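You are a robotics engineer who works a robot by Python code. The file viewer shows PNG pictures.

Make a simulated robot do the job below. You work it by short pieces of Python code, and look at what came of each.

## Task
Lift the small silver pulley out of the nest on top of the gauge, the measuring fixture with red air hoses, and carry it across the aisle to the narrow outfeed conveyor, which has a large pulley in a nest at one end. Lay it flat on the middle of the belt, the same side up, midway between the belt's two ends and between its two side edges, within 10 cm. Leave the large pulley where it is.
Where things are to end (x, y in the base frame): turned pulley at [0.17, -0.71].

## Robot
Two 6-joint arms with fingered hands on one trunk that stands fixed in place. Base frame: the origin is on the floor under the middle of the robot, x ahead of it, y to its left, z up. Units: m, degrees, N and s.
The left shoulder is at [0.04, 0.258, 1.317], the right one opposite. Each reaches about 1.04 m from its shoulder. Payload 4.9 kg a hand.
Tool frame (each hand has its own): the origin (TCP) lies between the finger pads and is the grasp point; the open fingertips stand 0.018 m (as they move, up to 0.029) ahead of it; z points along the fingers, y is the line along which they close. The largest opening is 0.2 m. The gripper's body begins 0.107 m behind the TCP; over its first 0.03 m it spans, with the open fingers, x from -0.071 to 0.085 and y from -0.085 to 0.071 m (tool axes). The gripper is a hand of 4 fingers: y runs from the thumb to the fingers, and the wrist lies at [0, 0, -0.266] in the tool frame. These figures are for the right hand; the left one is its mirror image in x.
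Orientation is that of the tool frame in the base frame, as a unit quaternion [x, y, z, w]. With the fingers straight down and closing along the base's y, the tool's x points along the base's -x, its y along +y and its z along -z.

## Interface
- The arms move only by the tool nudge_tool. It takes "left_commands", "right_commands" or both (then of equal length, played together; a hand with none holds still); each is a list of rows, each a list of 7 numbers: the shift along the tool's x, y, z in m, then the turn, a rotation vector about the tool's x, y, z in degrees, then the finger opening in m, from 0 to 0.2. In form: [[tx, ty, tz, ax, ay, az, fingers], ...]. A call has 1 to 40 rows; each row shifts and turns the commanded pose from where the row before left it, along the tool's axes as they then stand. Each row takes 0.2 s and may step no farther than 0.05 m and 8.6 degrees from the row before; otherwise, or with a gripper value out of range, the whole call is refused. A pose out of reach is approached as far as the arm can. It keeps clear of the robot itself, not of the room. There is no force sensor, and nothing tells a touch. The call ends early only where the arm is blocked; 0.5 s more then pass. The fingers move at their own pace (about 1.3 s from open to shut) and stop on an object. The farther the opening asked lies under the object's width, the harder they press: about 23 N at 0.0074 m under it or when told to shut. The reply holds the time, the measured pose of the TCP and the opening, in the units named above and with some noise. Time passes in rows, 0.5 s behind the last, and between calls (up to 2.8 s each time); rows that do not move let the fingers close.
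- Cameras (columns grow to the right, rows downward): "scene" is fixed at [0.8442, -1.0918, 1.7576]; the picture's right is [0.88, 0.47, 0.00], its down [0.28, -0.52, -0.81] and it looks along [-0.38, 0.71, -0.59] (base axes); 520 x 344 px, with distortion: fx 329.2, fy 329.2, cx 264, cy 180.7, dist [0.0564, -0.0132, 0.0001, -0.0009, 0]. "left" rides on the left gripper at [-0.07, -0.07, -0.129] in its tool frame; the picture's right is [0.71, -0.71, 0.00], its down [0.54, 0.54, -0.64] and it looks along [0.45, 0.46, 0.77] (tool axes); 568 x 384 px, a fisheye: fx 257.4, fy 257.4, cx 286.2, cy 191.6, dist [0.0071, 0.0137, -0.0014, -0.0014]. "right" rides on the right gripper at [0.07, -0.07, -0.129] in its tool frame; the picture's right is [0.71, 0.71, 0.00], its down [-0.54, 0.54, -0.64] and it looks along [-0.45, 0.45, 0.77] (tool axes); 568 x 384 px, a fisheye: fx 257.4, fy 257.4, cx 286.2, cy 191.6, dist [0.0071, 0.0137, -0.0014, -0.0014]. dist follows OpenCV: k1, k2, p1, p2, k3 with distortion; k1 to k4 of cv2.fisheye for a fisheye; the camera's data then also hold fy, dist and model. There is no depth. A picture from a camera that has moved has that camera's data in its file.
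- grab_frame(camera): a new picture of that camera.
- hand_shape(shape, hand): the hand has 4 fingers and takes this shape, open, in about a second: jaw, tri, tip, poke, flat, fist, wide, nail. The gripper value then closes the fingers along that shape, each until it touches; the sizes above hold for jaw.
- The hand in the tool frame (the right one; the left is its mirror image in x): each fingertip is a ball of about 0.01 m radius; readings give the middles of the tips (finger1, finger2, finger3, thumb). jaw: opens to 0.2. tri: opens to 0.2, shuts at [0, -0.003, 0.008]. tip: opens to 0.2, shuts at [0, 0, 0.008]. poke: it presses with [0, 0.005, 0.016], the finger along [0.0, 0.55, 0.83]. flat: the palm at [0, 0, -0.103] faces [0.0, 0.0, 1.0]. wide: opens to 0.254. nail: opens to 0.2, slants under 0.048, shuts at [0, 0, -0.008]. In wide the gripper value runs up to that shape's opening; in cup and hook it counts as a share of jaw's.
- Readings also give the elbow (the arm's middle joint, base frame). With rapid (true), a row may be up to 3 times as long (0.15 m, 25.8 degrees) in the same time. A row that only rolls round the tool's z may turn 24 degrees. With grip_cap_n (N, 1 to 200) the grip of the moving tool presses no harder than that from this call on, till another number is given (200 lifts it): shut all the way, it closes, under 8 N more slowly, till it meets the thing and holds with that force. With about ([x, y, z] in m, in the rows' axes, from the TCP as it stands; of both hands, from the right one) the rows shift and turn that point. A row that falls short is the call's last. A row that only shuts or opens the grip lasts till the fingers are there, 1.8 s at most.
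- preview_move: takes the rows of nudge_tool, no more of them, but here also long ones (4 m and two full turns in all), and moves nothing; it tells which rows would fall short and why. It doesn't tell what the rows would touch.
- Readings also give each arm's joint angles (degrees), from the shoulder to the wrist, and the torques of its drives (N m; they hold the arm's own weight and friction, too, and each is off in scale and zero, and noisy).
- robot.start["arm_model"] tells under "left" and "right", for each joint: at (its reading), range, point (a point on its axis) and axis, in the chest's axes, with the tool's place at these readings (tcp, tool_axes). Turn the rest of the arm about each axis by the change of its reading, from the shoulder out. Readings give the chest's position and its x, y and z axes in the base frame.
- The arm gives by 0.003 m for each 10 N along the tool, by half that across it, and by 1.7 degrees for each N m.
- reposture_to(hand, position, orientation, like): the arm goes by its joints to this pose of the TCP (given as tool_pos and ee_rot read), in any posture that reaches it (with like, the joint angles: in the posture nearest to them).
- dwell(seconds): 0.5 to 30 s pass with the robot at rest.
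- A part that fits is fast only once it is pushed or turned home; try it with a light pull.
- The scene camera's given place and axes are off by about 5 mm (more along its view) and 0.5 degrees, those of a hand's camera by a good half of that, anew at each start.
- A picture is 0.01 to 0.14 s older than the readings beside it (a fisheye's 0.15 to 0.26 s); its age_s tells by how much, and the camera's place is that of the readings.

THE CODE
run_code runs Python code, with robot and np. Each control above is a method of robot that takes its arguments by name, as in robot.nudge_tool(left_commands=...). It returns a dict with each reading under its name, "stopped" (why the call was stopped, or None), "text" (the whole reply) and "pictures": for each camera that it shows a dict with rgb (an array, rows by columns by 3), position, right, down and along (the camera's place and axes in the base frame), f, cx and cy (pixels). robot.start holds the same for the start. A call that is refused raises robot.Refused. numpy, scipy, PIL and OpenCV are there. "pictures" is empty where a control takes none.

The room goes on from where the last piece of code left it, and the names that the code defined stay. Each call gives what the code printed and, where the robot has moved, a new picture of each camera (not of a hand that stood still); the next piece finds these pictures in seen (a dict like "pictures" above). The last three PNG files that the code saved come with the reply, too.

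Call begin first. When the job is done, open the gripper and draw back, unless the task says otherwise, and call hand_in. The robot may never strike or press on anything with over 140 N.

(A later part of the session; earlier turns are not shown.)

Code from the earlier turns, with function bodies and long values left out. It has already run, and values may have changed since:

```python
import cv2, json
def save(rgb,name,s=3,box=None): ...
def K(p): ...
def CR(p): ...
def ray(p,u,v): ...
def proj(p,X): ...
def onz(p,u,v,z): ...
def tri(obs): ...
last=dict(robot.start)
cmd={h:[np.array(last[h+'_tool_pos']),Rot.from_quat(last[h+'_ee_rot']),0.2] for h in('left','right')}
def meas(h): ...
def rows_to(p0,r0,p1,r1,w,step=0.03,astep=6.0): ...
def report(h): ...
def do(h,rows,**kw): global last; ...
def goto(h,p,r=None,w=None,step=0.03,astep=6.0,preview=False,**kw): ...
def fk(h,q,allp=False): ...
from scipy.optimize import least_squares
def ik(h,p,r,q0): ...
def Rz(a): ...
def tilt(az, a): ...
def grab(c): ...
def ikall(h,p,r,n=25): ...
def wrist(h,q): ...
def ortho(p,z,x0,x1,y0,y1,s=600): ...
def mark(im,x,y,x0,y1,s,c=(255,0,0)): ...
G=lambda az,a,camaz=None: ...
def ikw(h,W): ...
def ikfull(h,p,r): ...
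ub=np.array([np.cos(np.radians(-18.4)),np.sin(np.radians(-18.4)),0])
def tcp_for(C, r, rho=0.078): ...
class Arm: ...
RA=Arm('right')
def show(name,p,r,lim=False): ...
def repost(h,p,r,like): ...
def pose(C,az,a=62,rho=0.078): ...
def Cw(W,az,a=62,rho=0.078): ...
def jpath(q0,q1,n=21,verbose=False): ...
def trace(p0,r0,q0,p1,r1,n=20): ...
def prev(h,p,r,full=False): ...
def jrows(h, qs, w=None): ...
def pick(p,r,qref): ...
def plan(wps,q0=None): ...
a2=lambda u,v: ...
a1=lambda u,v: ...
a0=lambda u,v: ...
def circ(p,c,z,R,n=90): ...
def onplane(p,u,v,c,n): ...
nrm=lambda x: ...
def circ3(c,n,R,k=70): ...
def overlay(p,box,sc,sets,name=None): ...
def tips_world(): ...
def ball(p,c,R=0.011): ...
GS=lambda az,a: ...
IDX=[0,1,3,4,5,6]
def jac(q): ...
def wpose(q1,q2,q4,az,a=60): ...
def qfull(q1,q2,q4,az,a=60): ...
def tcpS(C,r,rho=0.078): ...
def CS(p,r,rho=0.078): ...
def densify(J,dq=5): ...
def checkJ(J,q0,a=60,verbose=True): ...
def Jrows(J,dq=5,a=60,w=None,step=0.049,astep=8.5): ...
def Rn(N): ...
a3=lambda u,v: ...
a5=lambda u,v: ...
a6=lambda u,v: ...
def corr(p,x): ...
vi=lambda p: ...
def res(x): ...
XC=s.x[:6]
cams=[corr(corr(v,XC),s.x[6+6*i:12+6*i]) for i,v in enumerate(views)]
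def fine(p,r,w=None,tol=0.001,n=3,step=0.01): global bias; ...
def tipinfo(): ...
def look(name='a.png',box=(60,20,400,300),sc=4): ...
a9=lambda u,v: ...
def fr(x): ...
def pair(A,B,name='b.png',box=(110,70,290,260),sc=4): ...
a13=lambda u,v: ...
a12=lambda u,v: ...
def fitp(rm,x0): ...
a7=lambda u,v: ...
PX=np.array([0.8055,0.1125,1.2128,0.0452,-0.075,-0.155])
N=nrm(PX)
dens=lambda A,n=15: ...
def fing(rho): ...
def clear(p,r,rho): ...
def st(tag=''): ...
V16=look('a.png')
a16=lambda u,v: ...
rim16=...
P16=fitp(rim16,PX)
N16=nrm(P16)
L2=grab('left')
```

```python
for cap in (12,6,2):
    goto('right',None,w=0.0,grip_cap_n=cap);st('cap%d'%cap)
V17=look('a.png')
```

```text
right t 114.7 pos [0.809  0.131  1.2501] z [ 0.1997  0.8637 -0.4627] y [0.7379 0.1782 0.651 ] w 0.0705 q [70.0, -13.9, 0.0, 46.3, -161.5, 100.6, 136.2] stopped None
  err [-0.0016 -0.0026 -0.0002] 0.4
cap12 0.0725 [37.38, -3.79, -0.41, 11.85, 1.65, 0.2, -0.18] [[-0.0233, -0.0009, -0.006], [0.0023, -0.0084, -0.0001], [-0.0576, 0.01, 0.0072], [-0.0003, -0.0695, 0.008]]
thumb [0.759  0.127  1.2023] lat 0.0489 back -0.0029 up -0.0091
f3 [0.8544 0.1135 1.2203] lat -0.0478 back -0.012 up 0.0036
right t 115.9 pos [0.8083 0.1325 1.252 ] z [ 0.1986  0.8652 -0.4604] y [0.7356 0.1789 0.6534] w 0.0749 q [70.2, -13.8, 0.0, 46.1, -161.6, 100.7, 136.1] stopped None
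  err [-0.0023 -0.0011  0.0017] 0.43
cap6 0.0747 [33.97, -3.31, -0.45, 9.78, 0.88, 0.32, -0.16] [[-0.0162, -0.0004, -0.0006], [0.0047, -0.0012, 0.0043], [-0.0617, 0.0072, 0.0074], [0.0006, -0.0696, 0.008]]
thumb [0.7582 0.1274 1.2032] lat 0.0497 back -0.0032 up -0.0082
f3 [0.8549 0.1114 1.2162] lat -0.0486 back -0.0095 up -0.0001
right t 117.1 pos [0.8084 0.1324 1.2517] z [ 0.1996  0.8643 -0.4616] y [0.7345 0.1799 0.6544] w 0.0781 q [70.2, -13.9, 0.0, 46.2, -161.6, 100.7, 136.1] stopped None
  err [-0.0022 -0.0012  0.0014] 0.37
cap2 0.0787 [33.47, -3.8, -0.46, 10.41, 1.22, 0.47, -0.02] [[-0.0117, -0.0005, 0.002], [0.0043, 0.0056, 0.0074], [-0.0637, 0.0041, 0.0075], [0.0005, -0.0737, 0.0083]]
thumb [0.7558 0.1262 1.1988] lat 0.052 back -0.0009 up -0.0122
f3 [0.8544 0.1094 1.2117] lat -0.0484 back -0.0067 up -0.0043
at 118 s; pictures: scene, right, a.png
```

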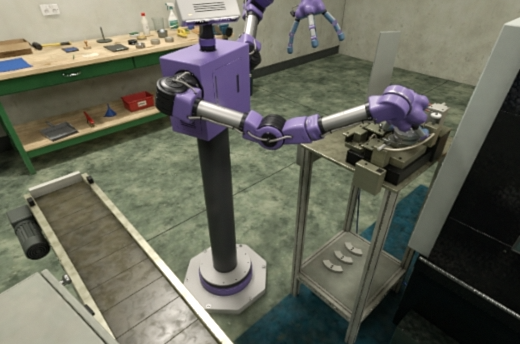

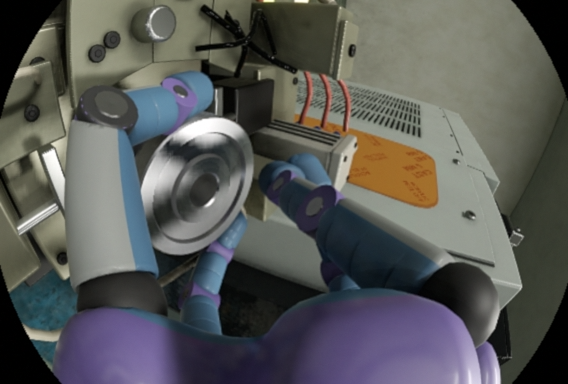

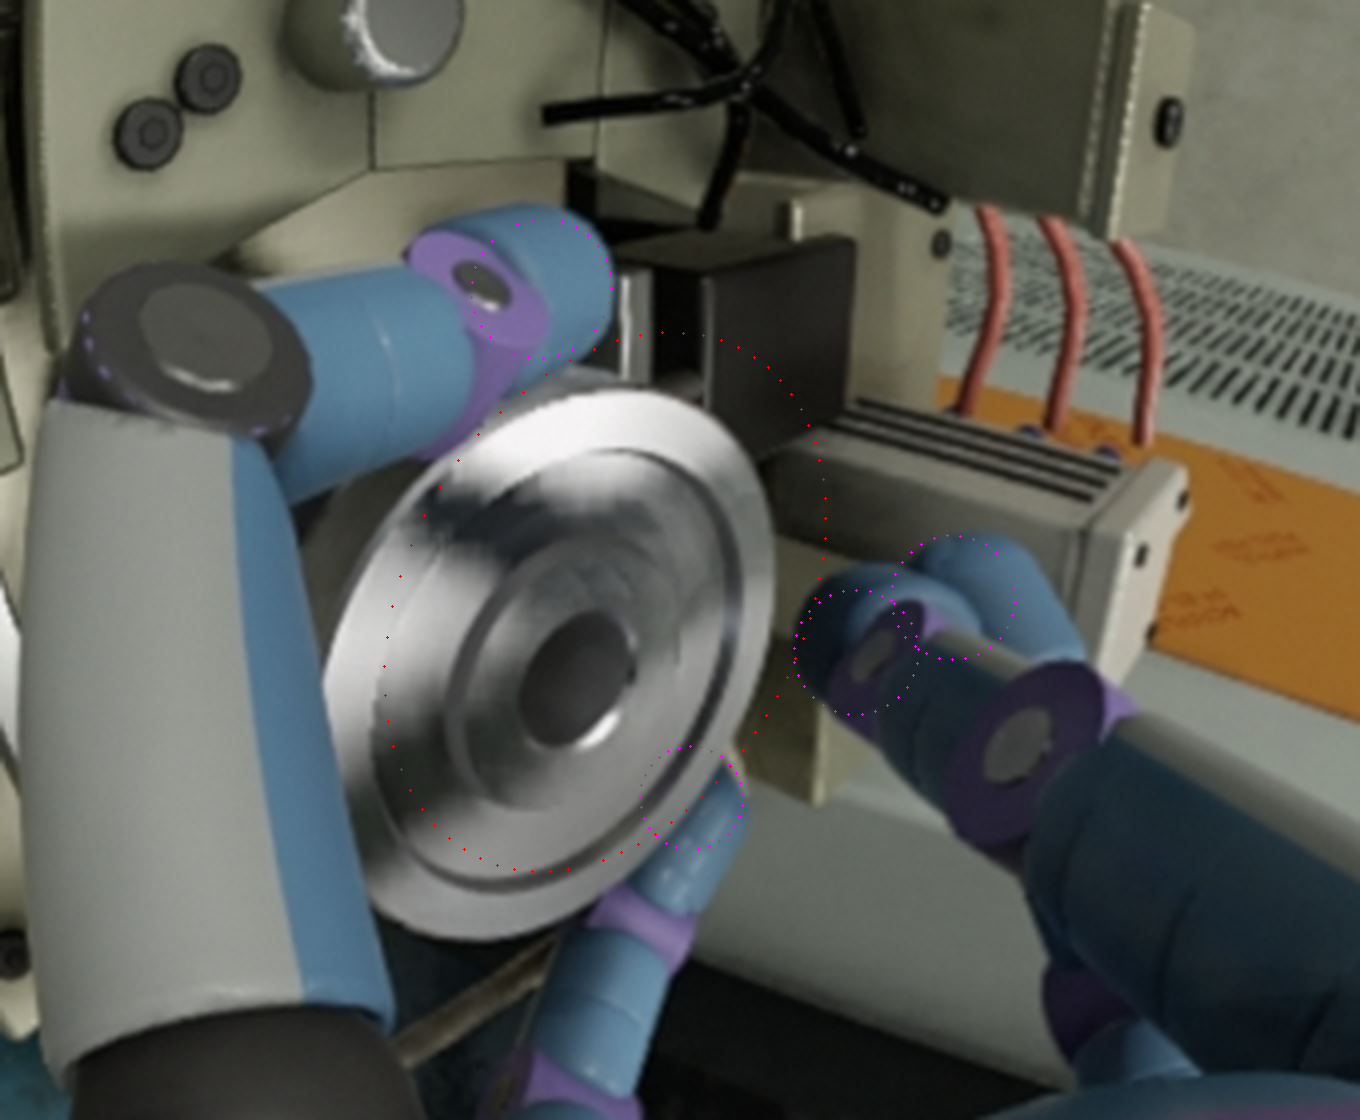

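```python
goto('right',cmd['right'][0]+0.002*N,w=0.143,grip_cap_n=200);st('open')
goto('right',cmd['right'][0]+0.008*N,w=0.152,step=0.004)
goto('right',cmd['right'][0]+[0,-0.005,0.035],step=0.008);st('up')
V18=look('a.png',box=(100,60,300,260),sc=6)
```

```text
right t 118.4 pos [0.8066 0.1323 1.255 ] z [ 0.201   0.8642 -0.4612] y [0.7357 0.1777 0.6536] w 0.1063 q [70.2, -13.9, 0.0, 46.6, -161.8, 101.0, 136.3] stopped None
  err [-0.0038 -0.001   0.0028] 0.28
open 0.1524 [24.31, -2.35, -0.15, 5.06, -0.57, 0.87, 0.25] [[0.0789, -0.0004, 0.008], [0.0002, 0.08, 0.008], [-0.0856, 0.0005, 0.0105], [-0.0004, -0.0926, 0.0105]]
thumb [0.7428 0.124  1.1947] lat 0.0644 back 0.0045 up -0.015
f3 [0.8664 0.1012 1.2061] lat -0.0616 back -0.0003 up -0.0094
right t 120.6 pos [0.8061 0.1313 1.2624] z [ 0.2016  0.8616 -0.4658] y [0.7364 0.1802 0.6521] w 0.1514 q [70.6, -13.8, 0.0, 46.7, -162.2, 101.5, 136.7] stopped None
  err [-0.0037 -0.0008  0.0023] 0.35
right t 122.0 pos [0.8077 0.1258 1.2956] z [ 0.2004  0.8636 -0.4627] y [0.7362 0.1789 0.6527] w 0.1513 q [74.5, -13.1, 0.0, 44.6, -161.6, 102.8, 137.5] stopped None
  err [-0.0021 -0.0013  0.0005] 0.31
up 0.1513 [36.01, -3.6, -0.08, 11.16, 1.3, 0.04, -0.08] [[0.085, 0.0002, 0.0077], [0.0, 0.085, 0.0076], [-0.086, -0.0001, 0.0077], [0.0, -0.0845, 0.0083]]
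thumb [0.7472 0.1178 1.2367] lat 0.0571 back 0.0027 up 0.0271
f3 [0.8648 0.0919 1.2405] lat -0.0634 back 0.0034 up 0.026
at 123 s; pictures: scene, right, a.png
```

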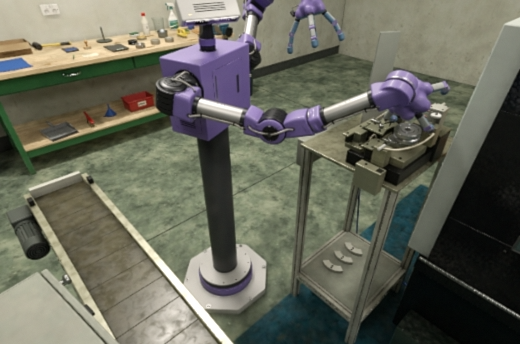

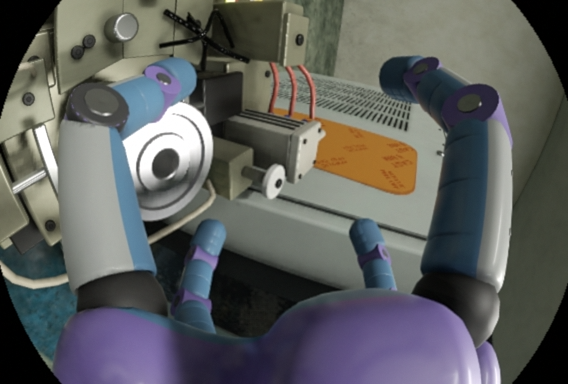

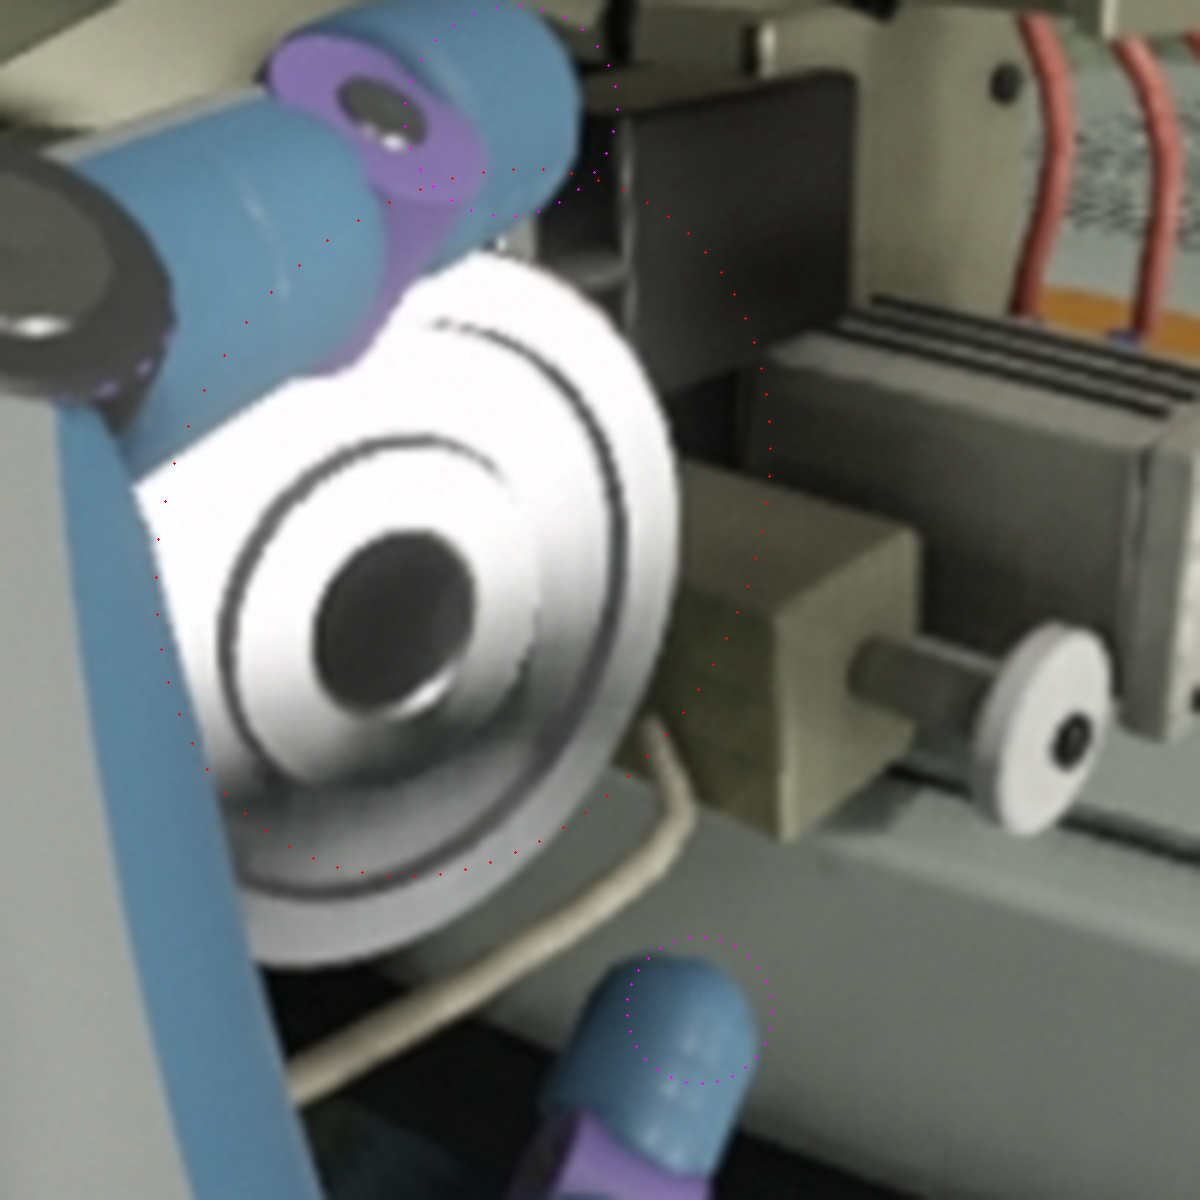

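```python
a18=lambda u,v:(V18,100+u/6-0.42,60+v/6-0.42)
rim18=[a18(490,253),a18(590,305),a18(655,400),a18(680,520),a18(660,660),a18(590,800),a18(480,910),a18(330,968),a18(265,963)]
a17=lambda u,v:(V17,60+u/4-0.38,20+v/4-0.38)
rim17=[a17(630,389),a17(730,432),a17(775,570),a17(740,730),a17(600,895),a17(470,940),a17(380,910),a17(324,680),a17(385,515),a17(500,415)]
P17=fitp(rim17,PX);P18=fitp(rim18,PX);Pb=fitp(rim17+rim18,PX)
Nb=nrm(Pb);Cb=Pb[:3]-0.012*Nb
for t in (18,20,22,24,26,28):
    out=[]
    for az in range(35,85,5):
        r=G(az,t);ok=[]
        for dz in (0,0.04):
            sl=[x for x in RA.ik(Cb-r.apply([0,0,.008])+[0,0,dz],r,False) if -30<x[1]<90 and x[5]<0]
            if sl: ok.append(sl[0])
        if len(ok)==2 and min(o_[1] for o_ in ok)>-22.7: out.append((az,[(round(o_[1],1),round(o_[3])) for o_ in ok],round(np.degrees(np.arccos(-r.apply([0,0,1])@Nb)))))
    print(t,out)
```

```text
[ 0.8054  0.0981  1.212  -0.0662 -0.1326] [-0.0006  0.0002 -0.0002  0.0004 -0.0005  0.0002  0.0004 -0.001   0.0007  0.0003] [-0.0001 -0.0144 -0.0008]
[ 0.8068  0.097   1.2098 -0.0632 -0.1082] [ 0.      0.     -0.0001  0.0001  0.0001 -0.0001 -0.      0.0002 -0.0001] [ 0.0013 -0.0155 -0.003 ]
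[ 0.8054  0.0969  1.2116 -0.0589 -0.1295] [ 0.0003  0.0015  0.0015  0.0019 -0.0005 -0.0007 -0.0008 -0.0018  0.0005  0.0006 -0.0009 -0.0013 -0.0018 -0.0017 -0.0014 -0.0008 -0.      0.0006  0.0002] [-0.0001 -0.0156 -0.0012]
18 []
20 []
22 [(50, [(np.float64(-21.9), 26), (np.float64(-21.1), 10)], 14)]
24 [(50, [(np.float64(-22.0), 33), (np.float64(-21.4), 27)], 16), (55, [(np.float64(-21.1), 29), (np.float64(-20.5), 21)], 16)]
26 [(50, [(np.float64(-22.1), 39), (np.float64(-21.5), 34)], 18), (55, [(np.float64(-21.1), 35), (np.float64(-20.5), 29)], 18), (60, [(np.float64(-20.2), 31), (np.float64(-19.6), 23)], 18)]
28 [(50, [(np.float64(-22.1), 43), (np.float64(-21.5), 39)], 20), (55, [(np.float64(-21.1), 40), (np.float64(-20.5), 35)], 20), (60, [(np.float64(-20.1), 36), (np.float64(-19.5), 30)], 20), (65, [(np.float64(-19.1), 30), (np.float64(-18.6), 23)], 20)]
at 123 s; pictures: none, as the robot has not moved
```

```python
disc=[a2(435,1030),a2(465,1120),a2(540,1168),a2(620,1176),a2(700,1135),a2(455,968),a1(442,760),a1(480,835),a1(600,882),a1(700,865),a1(455,712),a0(432,465),a0(520,540),a0(620,565),a0(720,545),a5(458,660),a5(478,530),a5(530,470),a5(480,775)]
def fr(x): return [np.linalg.norm(onz(cams[vi(p)],u,v,x[2])[:2]-x[:2])-x[3] for p,u,v in disc]
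sd=least_squares(fr,[.79,.1,1.17,.04]);print(sd.x,sd.fun.round(4));DISC=sd.x
T=lambda o_:tri([(cams[vi(p)],u,v) for p,u,v in o_])
print('bar L',T([a1(418,912),a0(455,570),a2(380,1218),a5(437,560)]),'bar R',T([a1(672,982),a0(732,615),a5(446,868)]))
for t in (19,20,21,22):
    for az in range(44,60,2):
        r=G(az,t);sl=[x for x in RA.ik(Cb-r.apply([0,0,.008]),r,False) if -30<x[1]<90 and x[5]<0]
        if sl and sl[0][1]>-22.8: print(t,az,sl[0].round(1),round(np.degrees(np.arccos(-r.apply([0,0,1])@Nb)),1))
x0_,x1_,y0_,y1_,sc=0.70,0.92,-0.01,0.21,3000
ims=[]
for c in (cams[2],cams[1]):
    im=ortho(c,1.178,x0_,x1_,y0_,y1_,sc).copy()
    px=lambda X:(int((X[0]-x0_)*sc),int((y1_-X[1])*sc))
    cv2.circle(im,px(Cb),int(.045*sc),(255,0,0),1);cv2.circle(im,px(Cb),int(.056*sc),(0,255,0),1);cv2.circle(im,px(DISC),int(DISC[3]*sc),(0,0,255),1)
    ims.append(im)
save(np.hstack(ims),'a.png',1)
```

```text
[0.7834 0.096  1.1707 0.0372] [ 0.0004  0.0006 -0.0003  0.0005  0.0006 -0.0008  0.0009  0.0003 -0.0019  0.0003 -0.0007 -0.0001 -0.0005  0.0001  0.0002 -0.0008  0.0017 -0.0003 -0.0002]
bar L (array([0.7358, 0.0479, 1.1819]), [0.0008, 0.0007, 0.0014, 0.0008]) bar R (array([0.7913, 0.029 , 1.1816]), [0.0009, 0.0002, 0.0008])
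20 44 [  89.5  -22.7    0.    21.1   43.7 -112.3  151.7] 12.8
20 46 [  90.6  -22.4    0.    19.1   44.3 -111.2  149.1] 12.7
20 48 [  92.2  -22.     0.    16.3   44.8 -109.7  146.1] 12.5
21 46 [  87.2  -22.5    0.    25.1   44.8 -114.   150.5] 13.6
21 48 [  88.1  -22.2    0.    23.4   45.5 -113.3  148.1] 13.5
21 50 [  89.3  -21.9    0.    21.4   46.2 -112.3  145.4] 13.4
21 52 [  90.8  -21.5    0.    18.6   46.7 -110.9  142.5] 13.3
21 54 [  93.2  -21.2    0.    14.1   47.  -108.4  138.8] 13.2
22 46 [  84.8  -22.6    0.    29.3   45.2 -115.6  151.3] 14.6
22 48 [  85.5  -22.3    0.    28.    46.  -115.1  149. ] 14.5
22 50 [  86.4  -21.9    0.    26.4   46.8 -114.4  146.6] 14.4
22 52 [  87.4  -21.6    0.    24.5   47.5 -113.6  144.1] 14.2
22 54 [  88.7  -21.3    0.    22.2   48.1 -112.6  141.3] 14.2
22 56 [  90.4  -20.9    0.    19.1   48.6 -111.1  138.3] 14.1
22 58 [  93.2  -20.6    0.    13.9   48.9 -108.2  134.4] 14.0
at 123 s; pictures: a.png
```

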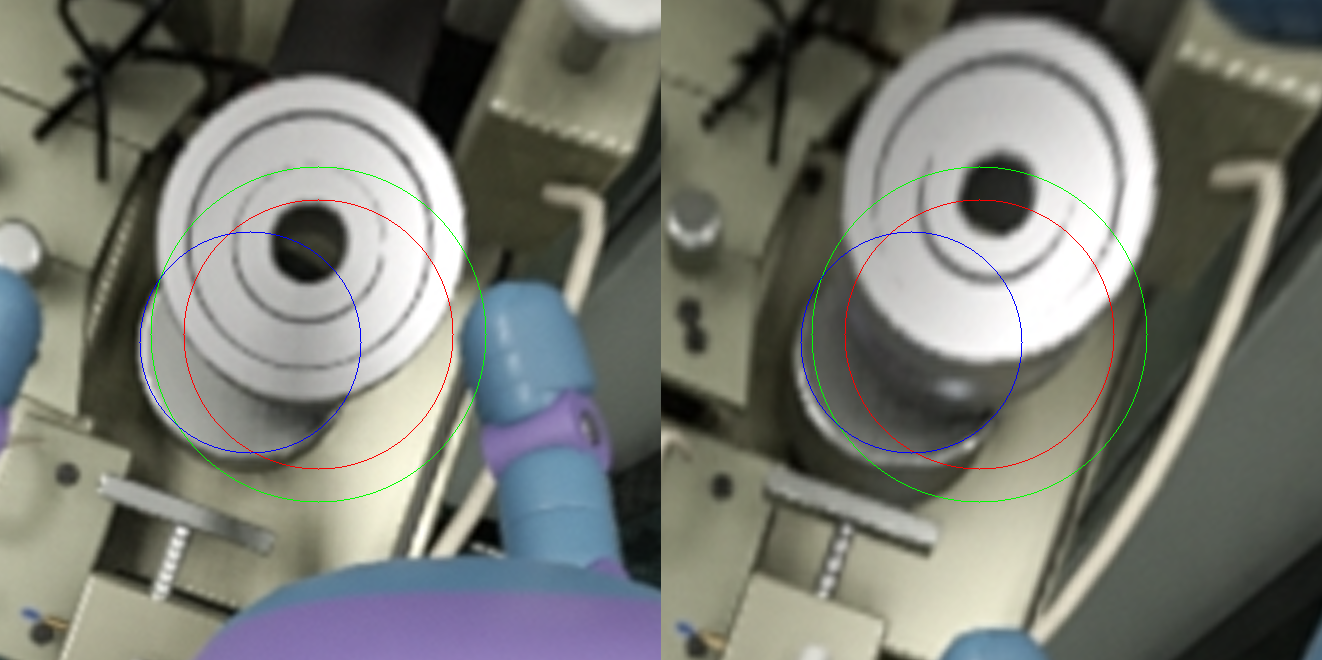

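```python
rG4=G(48,21.5,60);pG4=Cb-rG4.apply([0,0,.008]);show('grasp',pG4,rG4)
rflat=Rn(Nb).inv()*rG4
zf=rflat.apply([0,0,1]);azf=np.degrees(np.arctan2(zf[1],zf[0]));print('flat: tilt',np.degrees(np.arccos(-zf[2])),'az',azf)
for sft in (0.21,0.23,0.25,0.28):
    for az in (40,80,120,160):
        r=Rz(az-azf)*rflat;p=np.array([.17,-.71,.92])+sft*ub-r.apply([0,0,.008])
        print(sft,az,[x.round(0).tolist() for x in RA.ik(p,r,False) if -23<x[1]<147 and x[5]<0])
print(last['right_joint angles'])
```

```text
grasp
    [  87.  -22.    0.   26.  150.  114. -119.] m 0.8 elbow [ 0.3867 -0.1169  1.3301] wrist [0.739  0.0239 1.4543]
    [  87.  -22.    0.   26.   46. -114.  137.] m 0.8 elbow [ 0.3867 -0.1169  1.3301] wrist [0.739  0.0238 1.4543]
flat: tilt 13.984013814091668 az 38.35435572999999
0.21 40 []
0.21 80 []
0.21 120 [[-35.0, 100.0, 0.0, 63.0, 150.0, -90.0, -13.0], [-4.0, 80.0, 0.0, 63.0, 128.0, -114.0, 3.0]]
0.21 160 [[-40.0, 105.0, 0.0, 67.0, 145.0, -87.0, -47.0], [3.0, 75.0, 0.0, 67.0, 118.0, -125.0, -26.0]]
0.23 40 []
0.23 80 []
0.23 120 [[-49.0, 109.0, 0.0, 57.0, 164.0, -85.0, -21.0], [11.0, 71.0, 0.0, 57.0, 120.0, -126.0, 8.0]]
0.23 160 [[-49.0, 113.0, 0.0, 61.0, 155.0, -84.0, -54.0], [14.0, 68.0, 0.0, 61.0, 112.0, -134.0, -24.0]]
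0.25 40 []
0.25 80 [[-42.0, 103.0, 0.0, 58.0, 161.0, -81.0, 14.0], [1.0, 77.0, 0.0, 58.0, 126.0, -109.0, 36.0]]
0.25 120 [[-58.0, 115.0, 0.0, 51.0, 175.0, -85.0, -26.0], [22.0, 65.0, 0.0, 51.0, 113.0, -133.0, 8.0]]
0.25 160 [[-57.0, 118.0, 0.0, 56.0, 165.0, -83.0, -58.0], [23.0, 62.0, 0.0, 56.0, 106.0, -139.0, -24.0]]
0.28 40 []
0.28 80 [[-59.0, 113.0, 0.0, 49.0, -178.0, -80.0, 6.0], [21.0, 67.0, 0.0, 49.0, 113.0, -121.0, 38.0]]
0.28 120 [[-71.0, 121.0, 0.0, 40.0, -169.0, -90.0, -30.0], [37.0, 59.0, 0.0, 40.0, 99.0, -137.0, 4.0]]
0.28 160 [[-68.0, 124.0, 0.0, 45.0, 178.0, -86.0, -63.0], [36.0, 56.0, 0.0, 45.0, 93.0, -141.0, -30.0]]
[74.5, -13.1, 0.0, 44.6, -161.6, 102.8, 137.4]
at 123 s; pictures: none, as the robot has not moved
```

```python
def Qpath(Q,dq=5):
    return [np.r_[c[0],c[1],0,c[2:]] for c in densify(Q,dq)]
def envelope(qs):
    A=[]
    for q in qs:
        p,R,pts=fk('right',q,True)
        A+= [p+R@np.array(v) for v in ([.1,0,.02],[-.1,0,.02],[0,.1,.02],[0,-.1,.02],[.09,-.09,-.13])]
    A=np.array(A);return A.min(0),A.max(0)
wps=[(np.array([0.78,0.06,1.34]),cmd['right'][1]),(np.array([0.68,-0.10,1.33]),GS(80,70)),(np.array([0.64,-0.27,1.28]),GS(70,70))]
plan(wps)
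qA=pick(*wps[-1],[45,35,0,85,-120,120,135]);print(qA)
Q=[qA[IDX],(20,50,95,-100,70,135),(12,55,95,-70,25,135),(12,55,95,60,25,135),(12,55,95,60,-25,135),(30,40,95,75,-85,145),(55,10,85,78,-120,148)]
for a,b in zip(Q[:-1],Q[1:]):
    qs=Qpath([a,b]);p,R=fk('right',qs[-1]);print(np.round(b),p,R[:,2],*envelope(qs))
```

```text
[0.78 0.06 1.34] [  72.   -8.    0.   58. -165.  115.  137.] margin -0.6 maxstep 0.9 elbow [ 0.4009 -0.2039  1.2326]
[ 0.68 -0.1   1.33] [  55.   12.    0.   85. -143.  125.  142.] margin -0.3 maxstep 2.1 elbow [ 0.3586 -0.3327  1.1347]
[ 0.64 -0.27  1.28] [  39.   41.    0.   94. -111.  106.  149.] margin 22.7 maxstep 1.9 elbow [ 0.2443 -0.5022  1.1197]
[  39.3762   40.8793    0.       94.1998 -110.6346  105.6619  149.0711]
[  20   50   95 -100   70  135] [ 0.6991 -0.3598  1.1519] [ 0.6455  0.6871 -0.3335] [ 0.4786 -0.4187  1.057 ] [ 0.7722 -0.2054  1.3396]
[ 12  55  95 -70  25 135] [ 0.751  -0.4588  1.215 ] [0.9192 0.3889 0.0619] [ 0.5187 -0.5375  1.057 ] [ 0.8082 -0.2734  1.3108]
[ 12  55  95  60  25 135] [ 0.7217 -0.5638  1.3549] [ 0.8087 -0.0066  0.5882] [ 0.5388 -0.6534  1.1217] [ 0.8082 -0.3573  1.4392]
[ 12  55  95  60 -25 135] [ 0.7702 -0.5466  1.1673] [ 0.9913  0.0584 -0.1176] [ 0.5453 -0.6534  1.0851] [ 0.8063 -0.4646  1.4392]
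[ 30  40  95  75 -85 145] [ 0.7617 -0.4461  1.126 ] [ 0.7732  0.1901 -0.6051] [ 0.655  -0.6261  1.0505] [ 0.8384 -0.3578  1.3076]
[  55   10   85   78 -120  148] [ 0.7996 -0.2138  1.2428] [ 0.6014  0.4544 -0.6571] [ 0.7165 -0.5268  1.0521] [ 0.8907 -0.1185  1.4239]
at 123 s; pictures: none, as the robot has not moved
```

```python
wps=[(np.array([0.775,0.07,1.335]),GS(80,67)),(np.array([0.68,-0.10,1.33]),GS(80,70)),(np.array([0.64,-0.27,1.28]),GS(70,70))]
plan(wps)
for p,r in wps: goto('right',p,r)
Q=[np.array(last['right_joint angles'])[IDX],(20,50,95,-100,70,135),(12,55,95,-70,25,135),(12,55,95,60,25,135),(12,55,95,60,-25,135),(30,40,95,75,-85,145),(48,20,90,82,-115,148)]
for a,b in zip(Q[:-1],Q[1:]):
    rows,end=jrows('right',Qpath([a,b],5)[1:]);res=do('right',rows);cmd['right']=end
    if res['stopped'] or np.abs(np.array(last['right_joint angles'])[IDX]-np.array(b)).max()>12: print('off plan');break
```

```text
[0.775 0.07  1.335] [  70.   -8.    0.   57. -158.  113.  138.] margin 2.6 maxstep 0.8 elbow [ 0.3986 -0.2052  1.2227]
[ 0.68 -0.1   1.33] [  55.   12.    0.   85. -143.  125.  142.] margin 6.1 maxstep 2.1 elbow [ 0.3586 -0.3327  1.1347]
[ 0.64 -0.27  1.28] [  39.   41.    0.   94. -111.  106.  149.] margin 22.7 maxstep 1.9 elbow [ 0.2443 -0.5022  1.1197]
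right t 123.6 pos [0.7744 0.0679 1.3322] z [ 0.1585  0.9045 -0.3959] y [0.7459 0.153  0.6483] w 0.1513 q [69.8, -8.0, 0.0, 57.7, -158.3, 113.6, 137.9] stopped None
  err [-0.0006 -0.0021 -0.0028] 0.33
right t 125.4 pos [ 0.6793 -0.1014  1.3307] z [ 0.1654  0.9243 -0.3441] y [0.7402 0.1142 0.6626] w 0.1513 q [55.1, 11.8, 0.0, 85.6, -142.4, 124.7, 142.0] stopped None
  err [-0.0007 -0.0014  0.0007] 0.24
right t 127.2 pos [ 0.6377 -0.2697  1.2797] z [ 0.3202  0.8825 -0.3445] y [ 0.7474 -0.0118  0.6643] w 0.1513 q [39.2, 41.2, 0.0, 94.5, -110.3, 105.6, 149.3] stopped None
  err [-0.0023  0.0003 -0.0003] 0.17
right t 129.2 pos [ 0.6954 -0.3607  1.1514] z [ 0.6452  0.6883 -0.3316] y [ 0.4711 -0.0167  0.8819] w 0.1513 q [19.3, 50.9, 0.0, 95.5, -98.8, 69.1, 135.4] stopped None
right t 131.3 pos [ 0.749  -0.4626  1.2152] z [0.9162 0.3964 0.0583] y [ 0.0756 -0.3139  0.9464] w 0.1513 q [11.6, 55.9, 0.0, 95.0, -68.2, 25.2, 133.8] stopped None
right t 137.0 pos [ 0.7201 -0.5644  1.3548] z [ 0.81   -0.0001  0.5864] y [ 0.5243 -0.448  -0.7242] w 0.1513 q [11.6, 55.6, 0.0, 95.0, 59.7, 25.2, 135.6] stopped None
right t 139.4 pos [ 0.769  -0.5478  1.167 ] z [ 0.9917  0.0568 -0.1151] y [-0.0219 -0.8089 -0.5876] w 0.1513 q [11.6, 55.4, 0.0, 95.1, 59.7, -24.5, 135.3] stopped None
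right t 142.3 pos [ 0.7606 -0.4465  1.1247] z [ 0.7726  0.1928 -0.605 ] y [-0.1801 -0.8472 -0.4999] w 0.1513 q [29.8, 40.1, 0.0, 95.1, 75.2, -85.0, 144.7] stopped None
right t 143.9 pos [ 0.7785 -0.2921  1.2047] z [ 0.6338  0.4024 -0.6606] y [ 0.0357 -0.8683 -0.4947] w 0.1513 q [47.7, 20.2, 0.0, 90.2, 82.0, -114.7, 148.1] stopped None
at 144 s; pictures: scene, right
```

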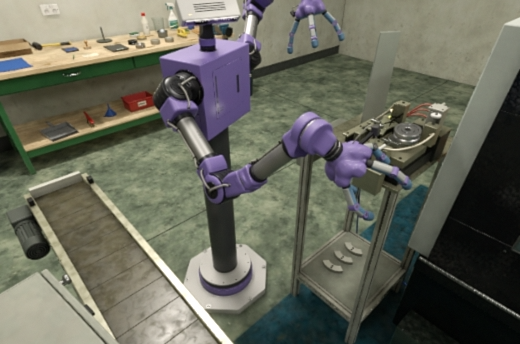

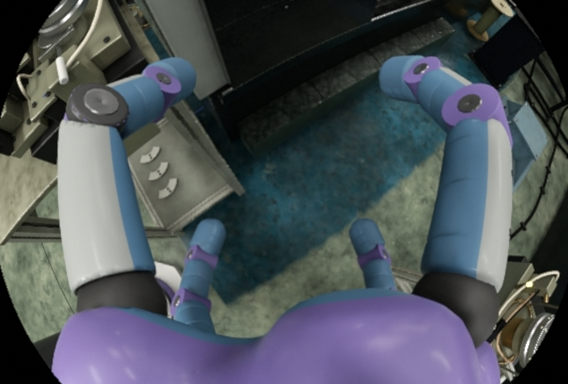

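```python
appr=[(np.array([0.80,-0.15,1.28]),G(35,42,50)),(np.array([0.80,0.0,1.29]),G(42,32,55)),(pG4+[-0.005,-0.015,0.075],G(47,26,60))]
plan(appr+[(pG4+[0,0,0.04],G(48,23,60)),(pG4,rG4)])
print('carry')
rP=Rz(168-azf)*rflat;pP=np.array([.17,-.71,.92])+0.23*ub-rP.apply([0,0,.008])
carry=[(pG4+[-0.003,-0.005,0.045],G(48,23,60)),(np.array([0.79,-0.03,1.27]),G(40,24,55)),(np.array([0.76,-0.20,1.22]),G(30,24,55)),(np.array([0.68,-0.42,1.10]),G(40,18,70)),(np.array([0.56,-0.60,1.02]),Rz(100-azf)*rflat),(pP+[0.05,0.01,0.07],rP),(pP,rP)]
plan(appr+[(pG4,rG4)]+carry)
```

```text
[ 0.8  -0.15  1.28] [  63.   -1.    0.   79.   72. -133.  148.] margin 22.3 maxstep 1.6 elbow [ 0.3885 -0.2533  1.1797]
[0.8  0.   1.29] [  76.  -16.    0.   59.   61. -134.  150.] margin 7.3 maxstep 1.5 elbow [ 0.396  -0.1574  1.2588]
[0.7992 0.0812 1.2821] [  87.  -21.    0.   36.   53. -123.  142.] margin 2.2 maxstep 1.7 elbow [ 0.39   -0.1254  1.3315]
[0.8042 0.0962 1.2471] [  91.  -22.    0.   24.   48. -115.  137.] margin 1.3 maxstep 0.9 elbow [ 0.3861 -0.1203  1.3559]
[0.8042 0.0962 1.2071] [  87.  -22.    0.   26.   46. -114.  137.] margin 0.8 maxstep 0.2 elbow [ 0.3867 -0.1169  1.3301]
carry
[ 0.8  -0.15  1.28] [  63.   -1.    0.   79.   72. -133.  148.] margin 22.3 maxstep 1.6 elbow [ 0.3885 -0.2533  1.1797]
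[0.8  0.   1.29] [  76.  -16.    0.   59.   61. -134.  150.] margin 7.3 maxstep 1.5 elbow [ 0.396  -0.1574  1.2588]
[0.7992 0.0812 1.2821] [  87.  -21.    0.   36.   53. -123.  142.] margin 2.2 maxstep 1.7 elbow [ 0.39   -0.1254  1.3315]
[0.8042 0.0962 1.2071] [  87.  -22.    0.   26.   46. -114.  137.] margin 0.8 maxstep 0.8 elbow [ 0.3867 -0.1169  1.3301]
[0.8012 0.0912 1.2521] [  89.  -22.    0.   27.   50. -118.  139.] margin 0.8 maxstep 0.2 elbow [ 0.3874 -0.1211  1.3466]
[ 0.79 -0.03  1.27] [  77.  -15.    0.   55.   65. -144.  155.] margin 1.7 maxstep 2.7 elbow [ 0.399  -0.1635  1.2672]
[ 0.76 -0.2   1.22] [  63.   -0.    0.   77.   90. -166.  165.] margin -2.4 maxstep 1.6 elbow [ 0.3875 -0.255   1.1771]
[ 0.68 -0.42  1.1 ] [ -39.  151.    0.   84.  -23. -308.  217.] margin -145.8 maxstep 171.5 elbow [ 0.2719 -0.4374  1.5501]
[ 0.56 -0.6   1.02] [ -46.  131.    0.   70.  -46. -283.  147.] margin -143.3 maxstep 3.5 elbow [ 0.2407 -0.5382  1.4638]
[ 0.4401 -0.773   0.9978] [ -48.  120.    0.   58.  -72. -269.   69.] margin -117.1 maxstep 4.3 elbow [ 0.2005 -0.5815  1.4167]
[ 0.3901 -0.783   0.9278] [ -48.  112.    0.   63.  -76. -277.   73.] margin -113.2 maxstep 0.4 elbow [ 0.167  -0.6035  1.3867]
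at 144 s; pictures: none, as the robot has not moved
```

```python
carry=[(pG4+[-0.003,-0.005,0.045],G(48,23,60)),(np.array([0.805,-0.03,1.265]),G(35,26,58)),(np.array([0.81,-0.17,1.24]),G(15,26,62)),(np.array([0.79,-0.30,1.12]),G(0,20,75)),(np.array([0.72,-0.48,1.05]),G(-10,12,100)),(np.array([0.60,-0.66,1.02]),G(0,2,135)),(pP+[0.06,0.0,0.07],G(168,6,175)),(pP+[0.02,0,0.025],rP),(pP,rP)]
plan(appr+[(pG4,rG4)]+carry)
```

```text
[ 0.8  -0.15  1.28] [  63.   -1.    0.   79.   72. -133.  148.] margin 22.3 maxstep 1.6 elbow [ 0.3885 -0.2533  1.1797]
[0.8  0.   1.29] [  76.  -16.    0.   59.   61. -134.  150.] margin 7.3 maxstep 1.5 elbow [ 0.396  -0.1574  1.2588]
[0.7992 0.0812 1.2821] [  87.  -21.    0.   36.   53. -123.  142.] margin 2.2 maxstep 1.7 elbow [ 0.39   -0.1254  1.3315]
[0.8042 0.0962 1.2071] [  87.  -22.    0.   26.   46. -114.  137.] margin 0.8 maxstep 0.8 elbow [ 0.3867 -0.1169  1.3301]
[0.8012 0.0912 1.2521] [  89.  -22.    0.   27.   50. -118.  139.] margin 0.8 maxstep 0.2 elbow [ 0.3874 -0.1211  1.3466]
[ 0.805 -0.03   1.265] [  76.  -15.    0.   55.   58. -137.  146.] margin 1.7 maxstep 2.6 elbow [ 0.398  -0.162   1.2629]
[ 0.81 -0.17  1.24] [  69.   -6.    0.   67.   59. -143.  136.] margin 8.5 maxstep 0.8 elbow [ 0.3984 -0.2194  1.2151]
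[ 0.79 -0.3   1.12] [  57.    5.    0.   72.   58. -141.  113.] margin 17.6 maxstep 1.4 elbow [ 0.3705 -0.2877  1.1433]
[ 0.72 -0.48  1.05] [  49.   24.    0.   73.   75. -144.   84.] margin 18.6 maxstep 1.9 elbow [ 0.3201 -0.4092  1.1195]
[ 0.6  -0.66  1.02] [  43.   45.    0.   66.   95. -147.   41.] margin 16.1 maxstep 2.7 elbow [ 0.2422 -0.5235  1.1467]
[ 0.4501 -0.783   0.9978] [  25.   66.    0.   64.  110. -138.  -12.] margin 16.8 maxstep 3.1 elbow [ 0.1321 -0.5999  1.1947]
[ 0.4101 -0.783   0.9528] [  22.   64.    0.   61.  110. -143.  -26.] margin 20.6 maxstep 0.7 elbow [ 0.13   -0.5944  1.1789]
[ 0.3901 -0.783   0.9278] [  13.   68.    0.   63.  111. -134.  -31.] margin 21.1 maxstep 0.5 elbow [ 0.1034 -0.6035  1.1866]
at 144 s; pictures: none, as the robot has not moved
```

```python
goto('right',*appr[0],w=0.112)
goto('right',*appr[1],step=0.02);robot.dwell(seconds=0.5);W1=corr(grab('right'),XC)
goto('right',*appr[2],step=0.015);st();W2=corr(grab('right'),XC)
cs=[(circ3(Pb[:3],Nb,0.0452),(255,0,0))]
print(proj(W1,Pb[:3]),proj(W2,Pb[:3]))
overlay(W1,(200,0,400,200),6,cs,'a.png');overlay(W2,(190,50,390,250),6,cs,'b.png');
```

```text
right t 145.6 pos [ 0.7987 -0.1501  1.2785] z [ 0.5443  0.385  -0.7454] y [ 0.1924 -0.9221 -0.3357] w 0.112 q [63.3, -0.7, 0.0, 79.6, 72.2, -133.5, 148.5] stopped None
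  err [-0.0013 -0.0001 -0.0015] 0.26
right t 147.6 pos [ 0.7994 -0.0018  1.288 ] z [ 0.3934  0.3501 -0.8501] y [ 0.2365 -0.9321 -0.2744] w 0.1121 q [75.1, -15.7, 0.0, 59.4, 60.9, -134.9, 149.9] stopped None
  err [-0.0006 -0.0018 -0.002 ] 0.42
right t 149.6 pos [0.7976 0.0812 1.2817] z [ 0.2919  0.3198 -0.9014] y [ 0.2959 -0.9264 -0.2329] w 0.1121 q [87.0, -20.8, 0.0, 35.8, 53.7, -123.9, 142.6] stopped None
  err [-0.0016 -0.     -0.0004] 0.43
 0.1121 [33.82, -0.95, -0.39, 11.14, 0.57, 0.68, -0.13] [[0.0653, 0.0001, 0.0086], [-0.0005, 0.065, 0.0082], [-0.0666, 0.0007, 0.0075], [-0.0004, -0.0657, 0.0078]]
thumb [0.7801 0.1441 1.2898] lat 0.0283 back -0.038 up 0.073
f3 [0.7396 0.0694 1.2501] lat 0.0537 back 0.0488 up 0.0482
[[219.1724  78.5933]] [[276.5531 140.7933]]
at 150 s; pictures: scene, right, a.png, b.png
```

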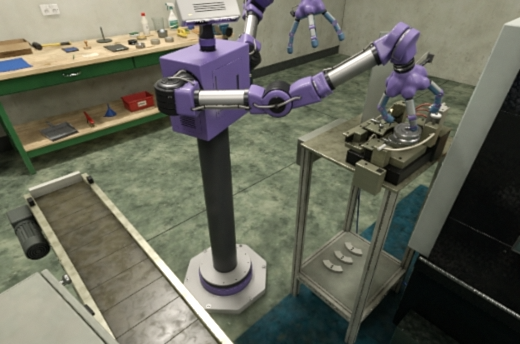

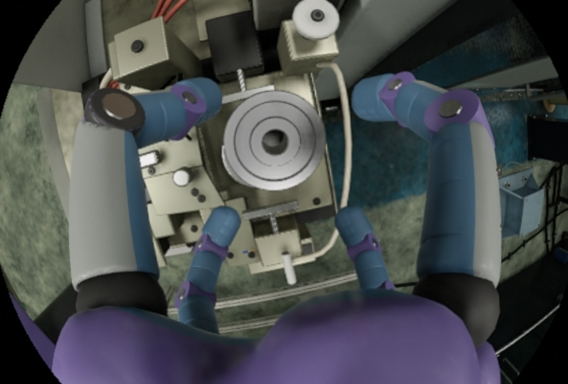

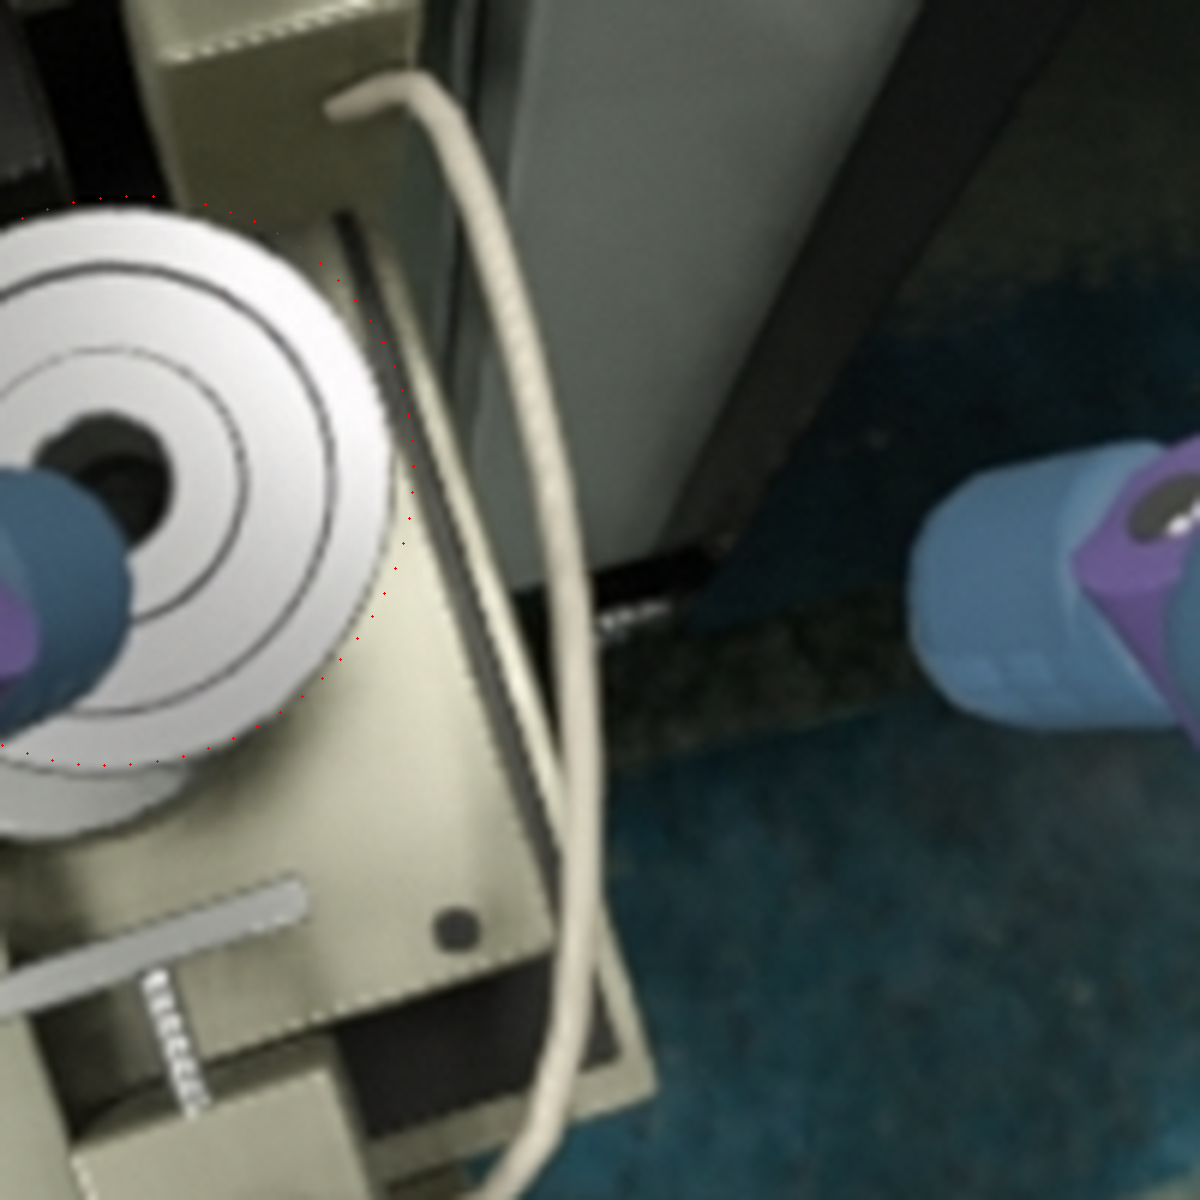

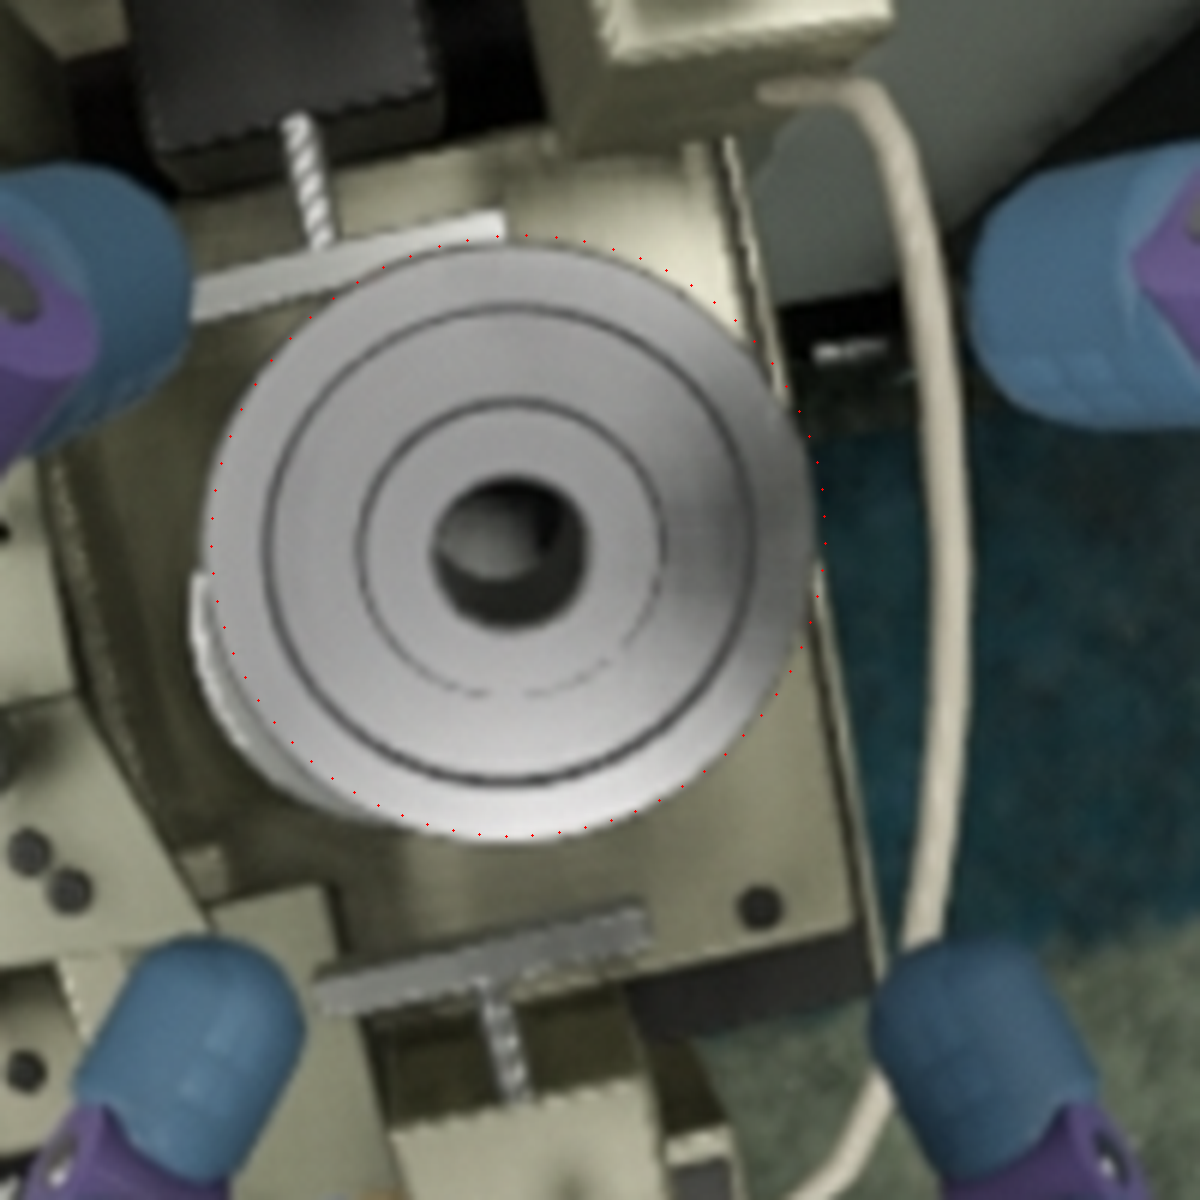

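```python
w1=lambda u,v:(W1,200+u/6-0.42,v/6-0.42);w2=lambda u,v:(W2,190+u/6-0.42,50+v/6-0.42)
rimw=[w1(110,208),w1(290,265),w1(393,470),w1(330,660),w1(110,765),w2(510,243),w2(730,332),w2(816,540),w2(728,752),w2(505,842),w2(290,750),w2(203,540),w2(290,335)]
Pb=fitp(rimw+rim18+rim17,Pb);Nb=nrm(Pb);cs=[(circ3(Pb[:3],Nb,0.0452),(255,0,0))]
def tipinfo():
    for nm,t in zip(('f1','f2','f3','thumb'),tips_world()):
        d=t-Pb[:3];h=d@Nb;rad=d-h*Nb;print('  ',nm,t,'h',round(h,4),'rad',round(np.linalg.norm(rad),4),'az',round(np.degrees(np.arctan2(rad[1],rad[0]))))
rG4=G(48,21.5,60);pG4=Pb[:3]-0.013*Nb-rG4.apply([0,0,.008])
bias=np.array([0.0015,0,0.0005])
fine(pG4+0.035*Nb,G(48,22,60),n=2);st('above')
goto('right',pG4+0.015*Nb+bias,rG4,step=0.004);st('15')
W3=look('a.png',box=(150,50,430,300),sc=5)
```

```text
[ 0.804   0.0967  1.2125 -0.0558 -0.1172] [-0.0012 -0.0021 -0.0022 -0.0009 -0.001  -0.0003 -0.0005 -0.0005 -0.0002 -0.0004 -0.0007 -0.     -0.     -0.0019 -0.002  -0.0021 -0.0016 -0.0009 -0.0003
  0.0003  0.0007  0.0003 -0.0007  0.0008  0.0015  0.0022 -0.0006 -0.001  -0.001  -0.0019  0.     -0.0001] [-0.0014 -0.0002  0.001 ]
right t 151.6 pos [0.8019 0.0902 1.2425] z [ 0.2484  0.2786 -0.9277] y [ 0.2869 -0.9359 -0.2043] w 0.1121 q [89.8, -21.6, 0.0, 25.3, 49.0, -117.2, 138.4] stopped None
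  err [-0.0005 -0.0017  0.0002] 0.16
right t 152.5 pos [0.8003 0.0933 1.242 ] z [ 0.2502  0.2788 -0.9272] y [ 0.2871 -0.936  -0.2039] w 0.1121 q [89.5, -21.7, 0.0, 25.9, 49.0, -117.4, 138.7] stopped None
  err [-0.0011 -0.0001  0.    ] 0.1
final err [-0.0006  0.0013  0.0002] bias [0.0006 0.0015 0.0002]
above 0.1121 [34.57, -0.85, -0.22, 11.38, 0.44, 0.72, -0.05] [[0.0653, 0.0001, 0.0086], [-0.0005, 0.065, 0.0082], [-0.0666, 0.0007, 0.0075], [-0.0004, -0.0657, 0.0078]]
   f1 [0.8629 0.1096 1.2546] h 0.037 rad 0.0635 az 16
   f2 [0.8205 0.0345 1.2211] h 0.0148 rad 0.0631 az -74
   f3 [0.7408 0.0803 1.2141] h 0.0069 rad 0.065 az -166
   thumb [0.783  0.1568 1.2481] h 0.0295 rad 0.0667 az 107
right t 155.1 pos [0.8002 0.0948 1.2203] z [ 0.2429  0.2759 -0.93  ] y [ 0.2859 -0.9365 -0.2032] w 0.1121 q [87.4, -22.0, 0.0, 26.6, 47.7, -116.5, 137.9] stopped None
  err [-0.0023 -0.0009 -0.0018] 0.25
15 0.1121 [35.19, -1.67, -0.65, 11.67, 0.44, 0.7, -0.07] [[0.0653, 0.0001, 0.0086], [-0.0005, 0.065, 0.0082], [-0.0666, 0.0007, 0.0075], [-0.0004, -0.0657, 0.0078]]
   f1 [0.8628 0.1111 1.2324] h 0.0148 rad 0.062 az 15
   f2 [0.8203 0.036  1.1994] h -0.0069 rad 0.0638 az -75
   f3 [0.7405 0.0817 1.1929] h -0.0142 rad 0.0667 az -166
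   thumb [0.7829 0.1583 1.2264] h 0.0077 rad 0.0662 az 108
at 156 s; pictures: scene, right, a.png
```

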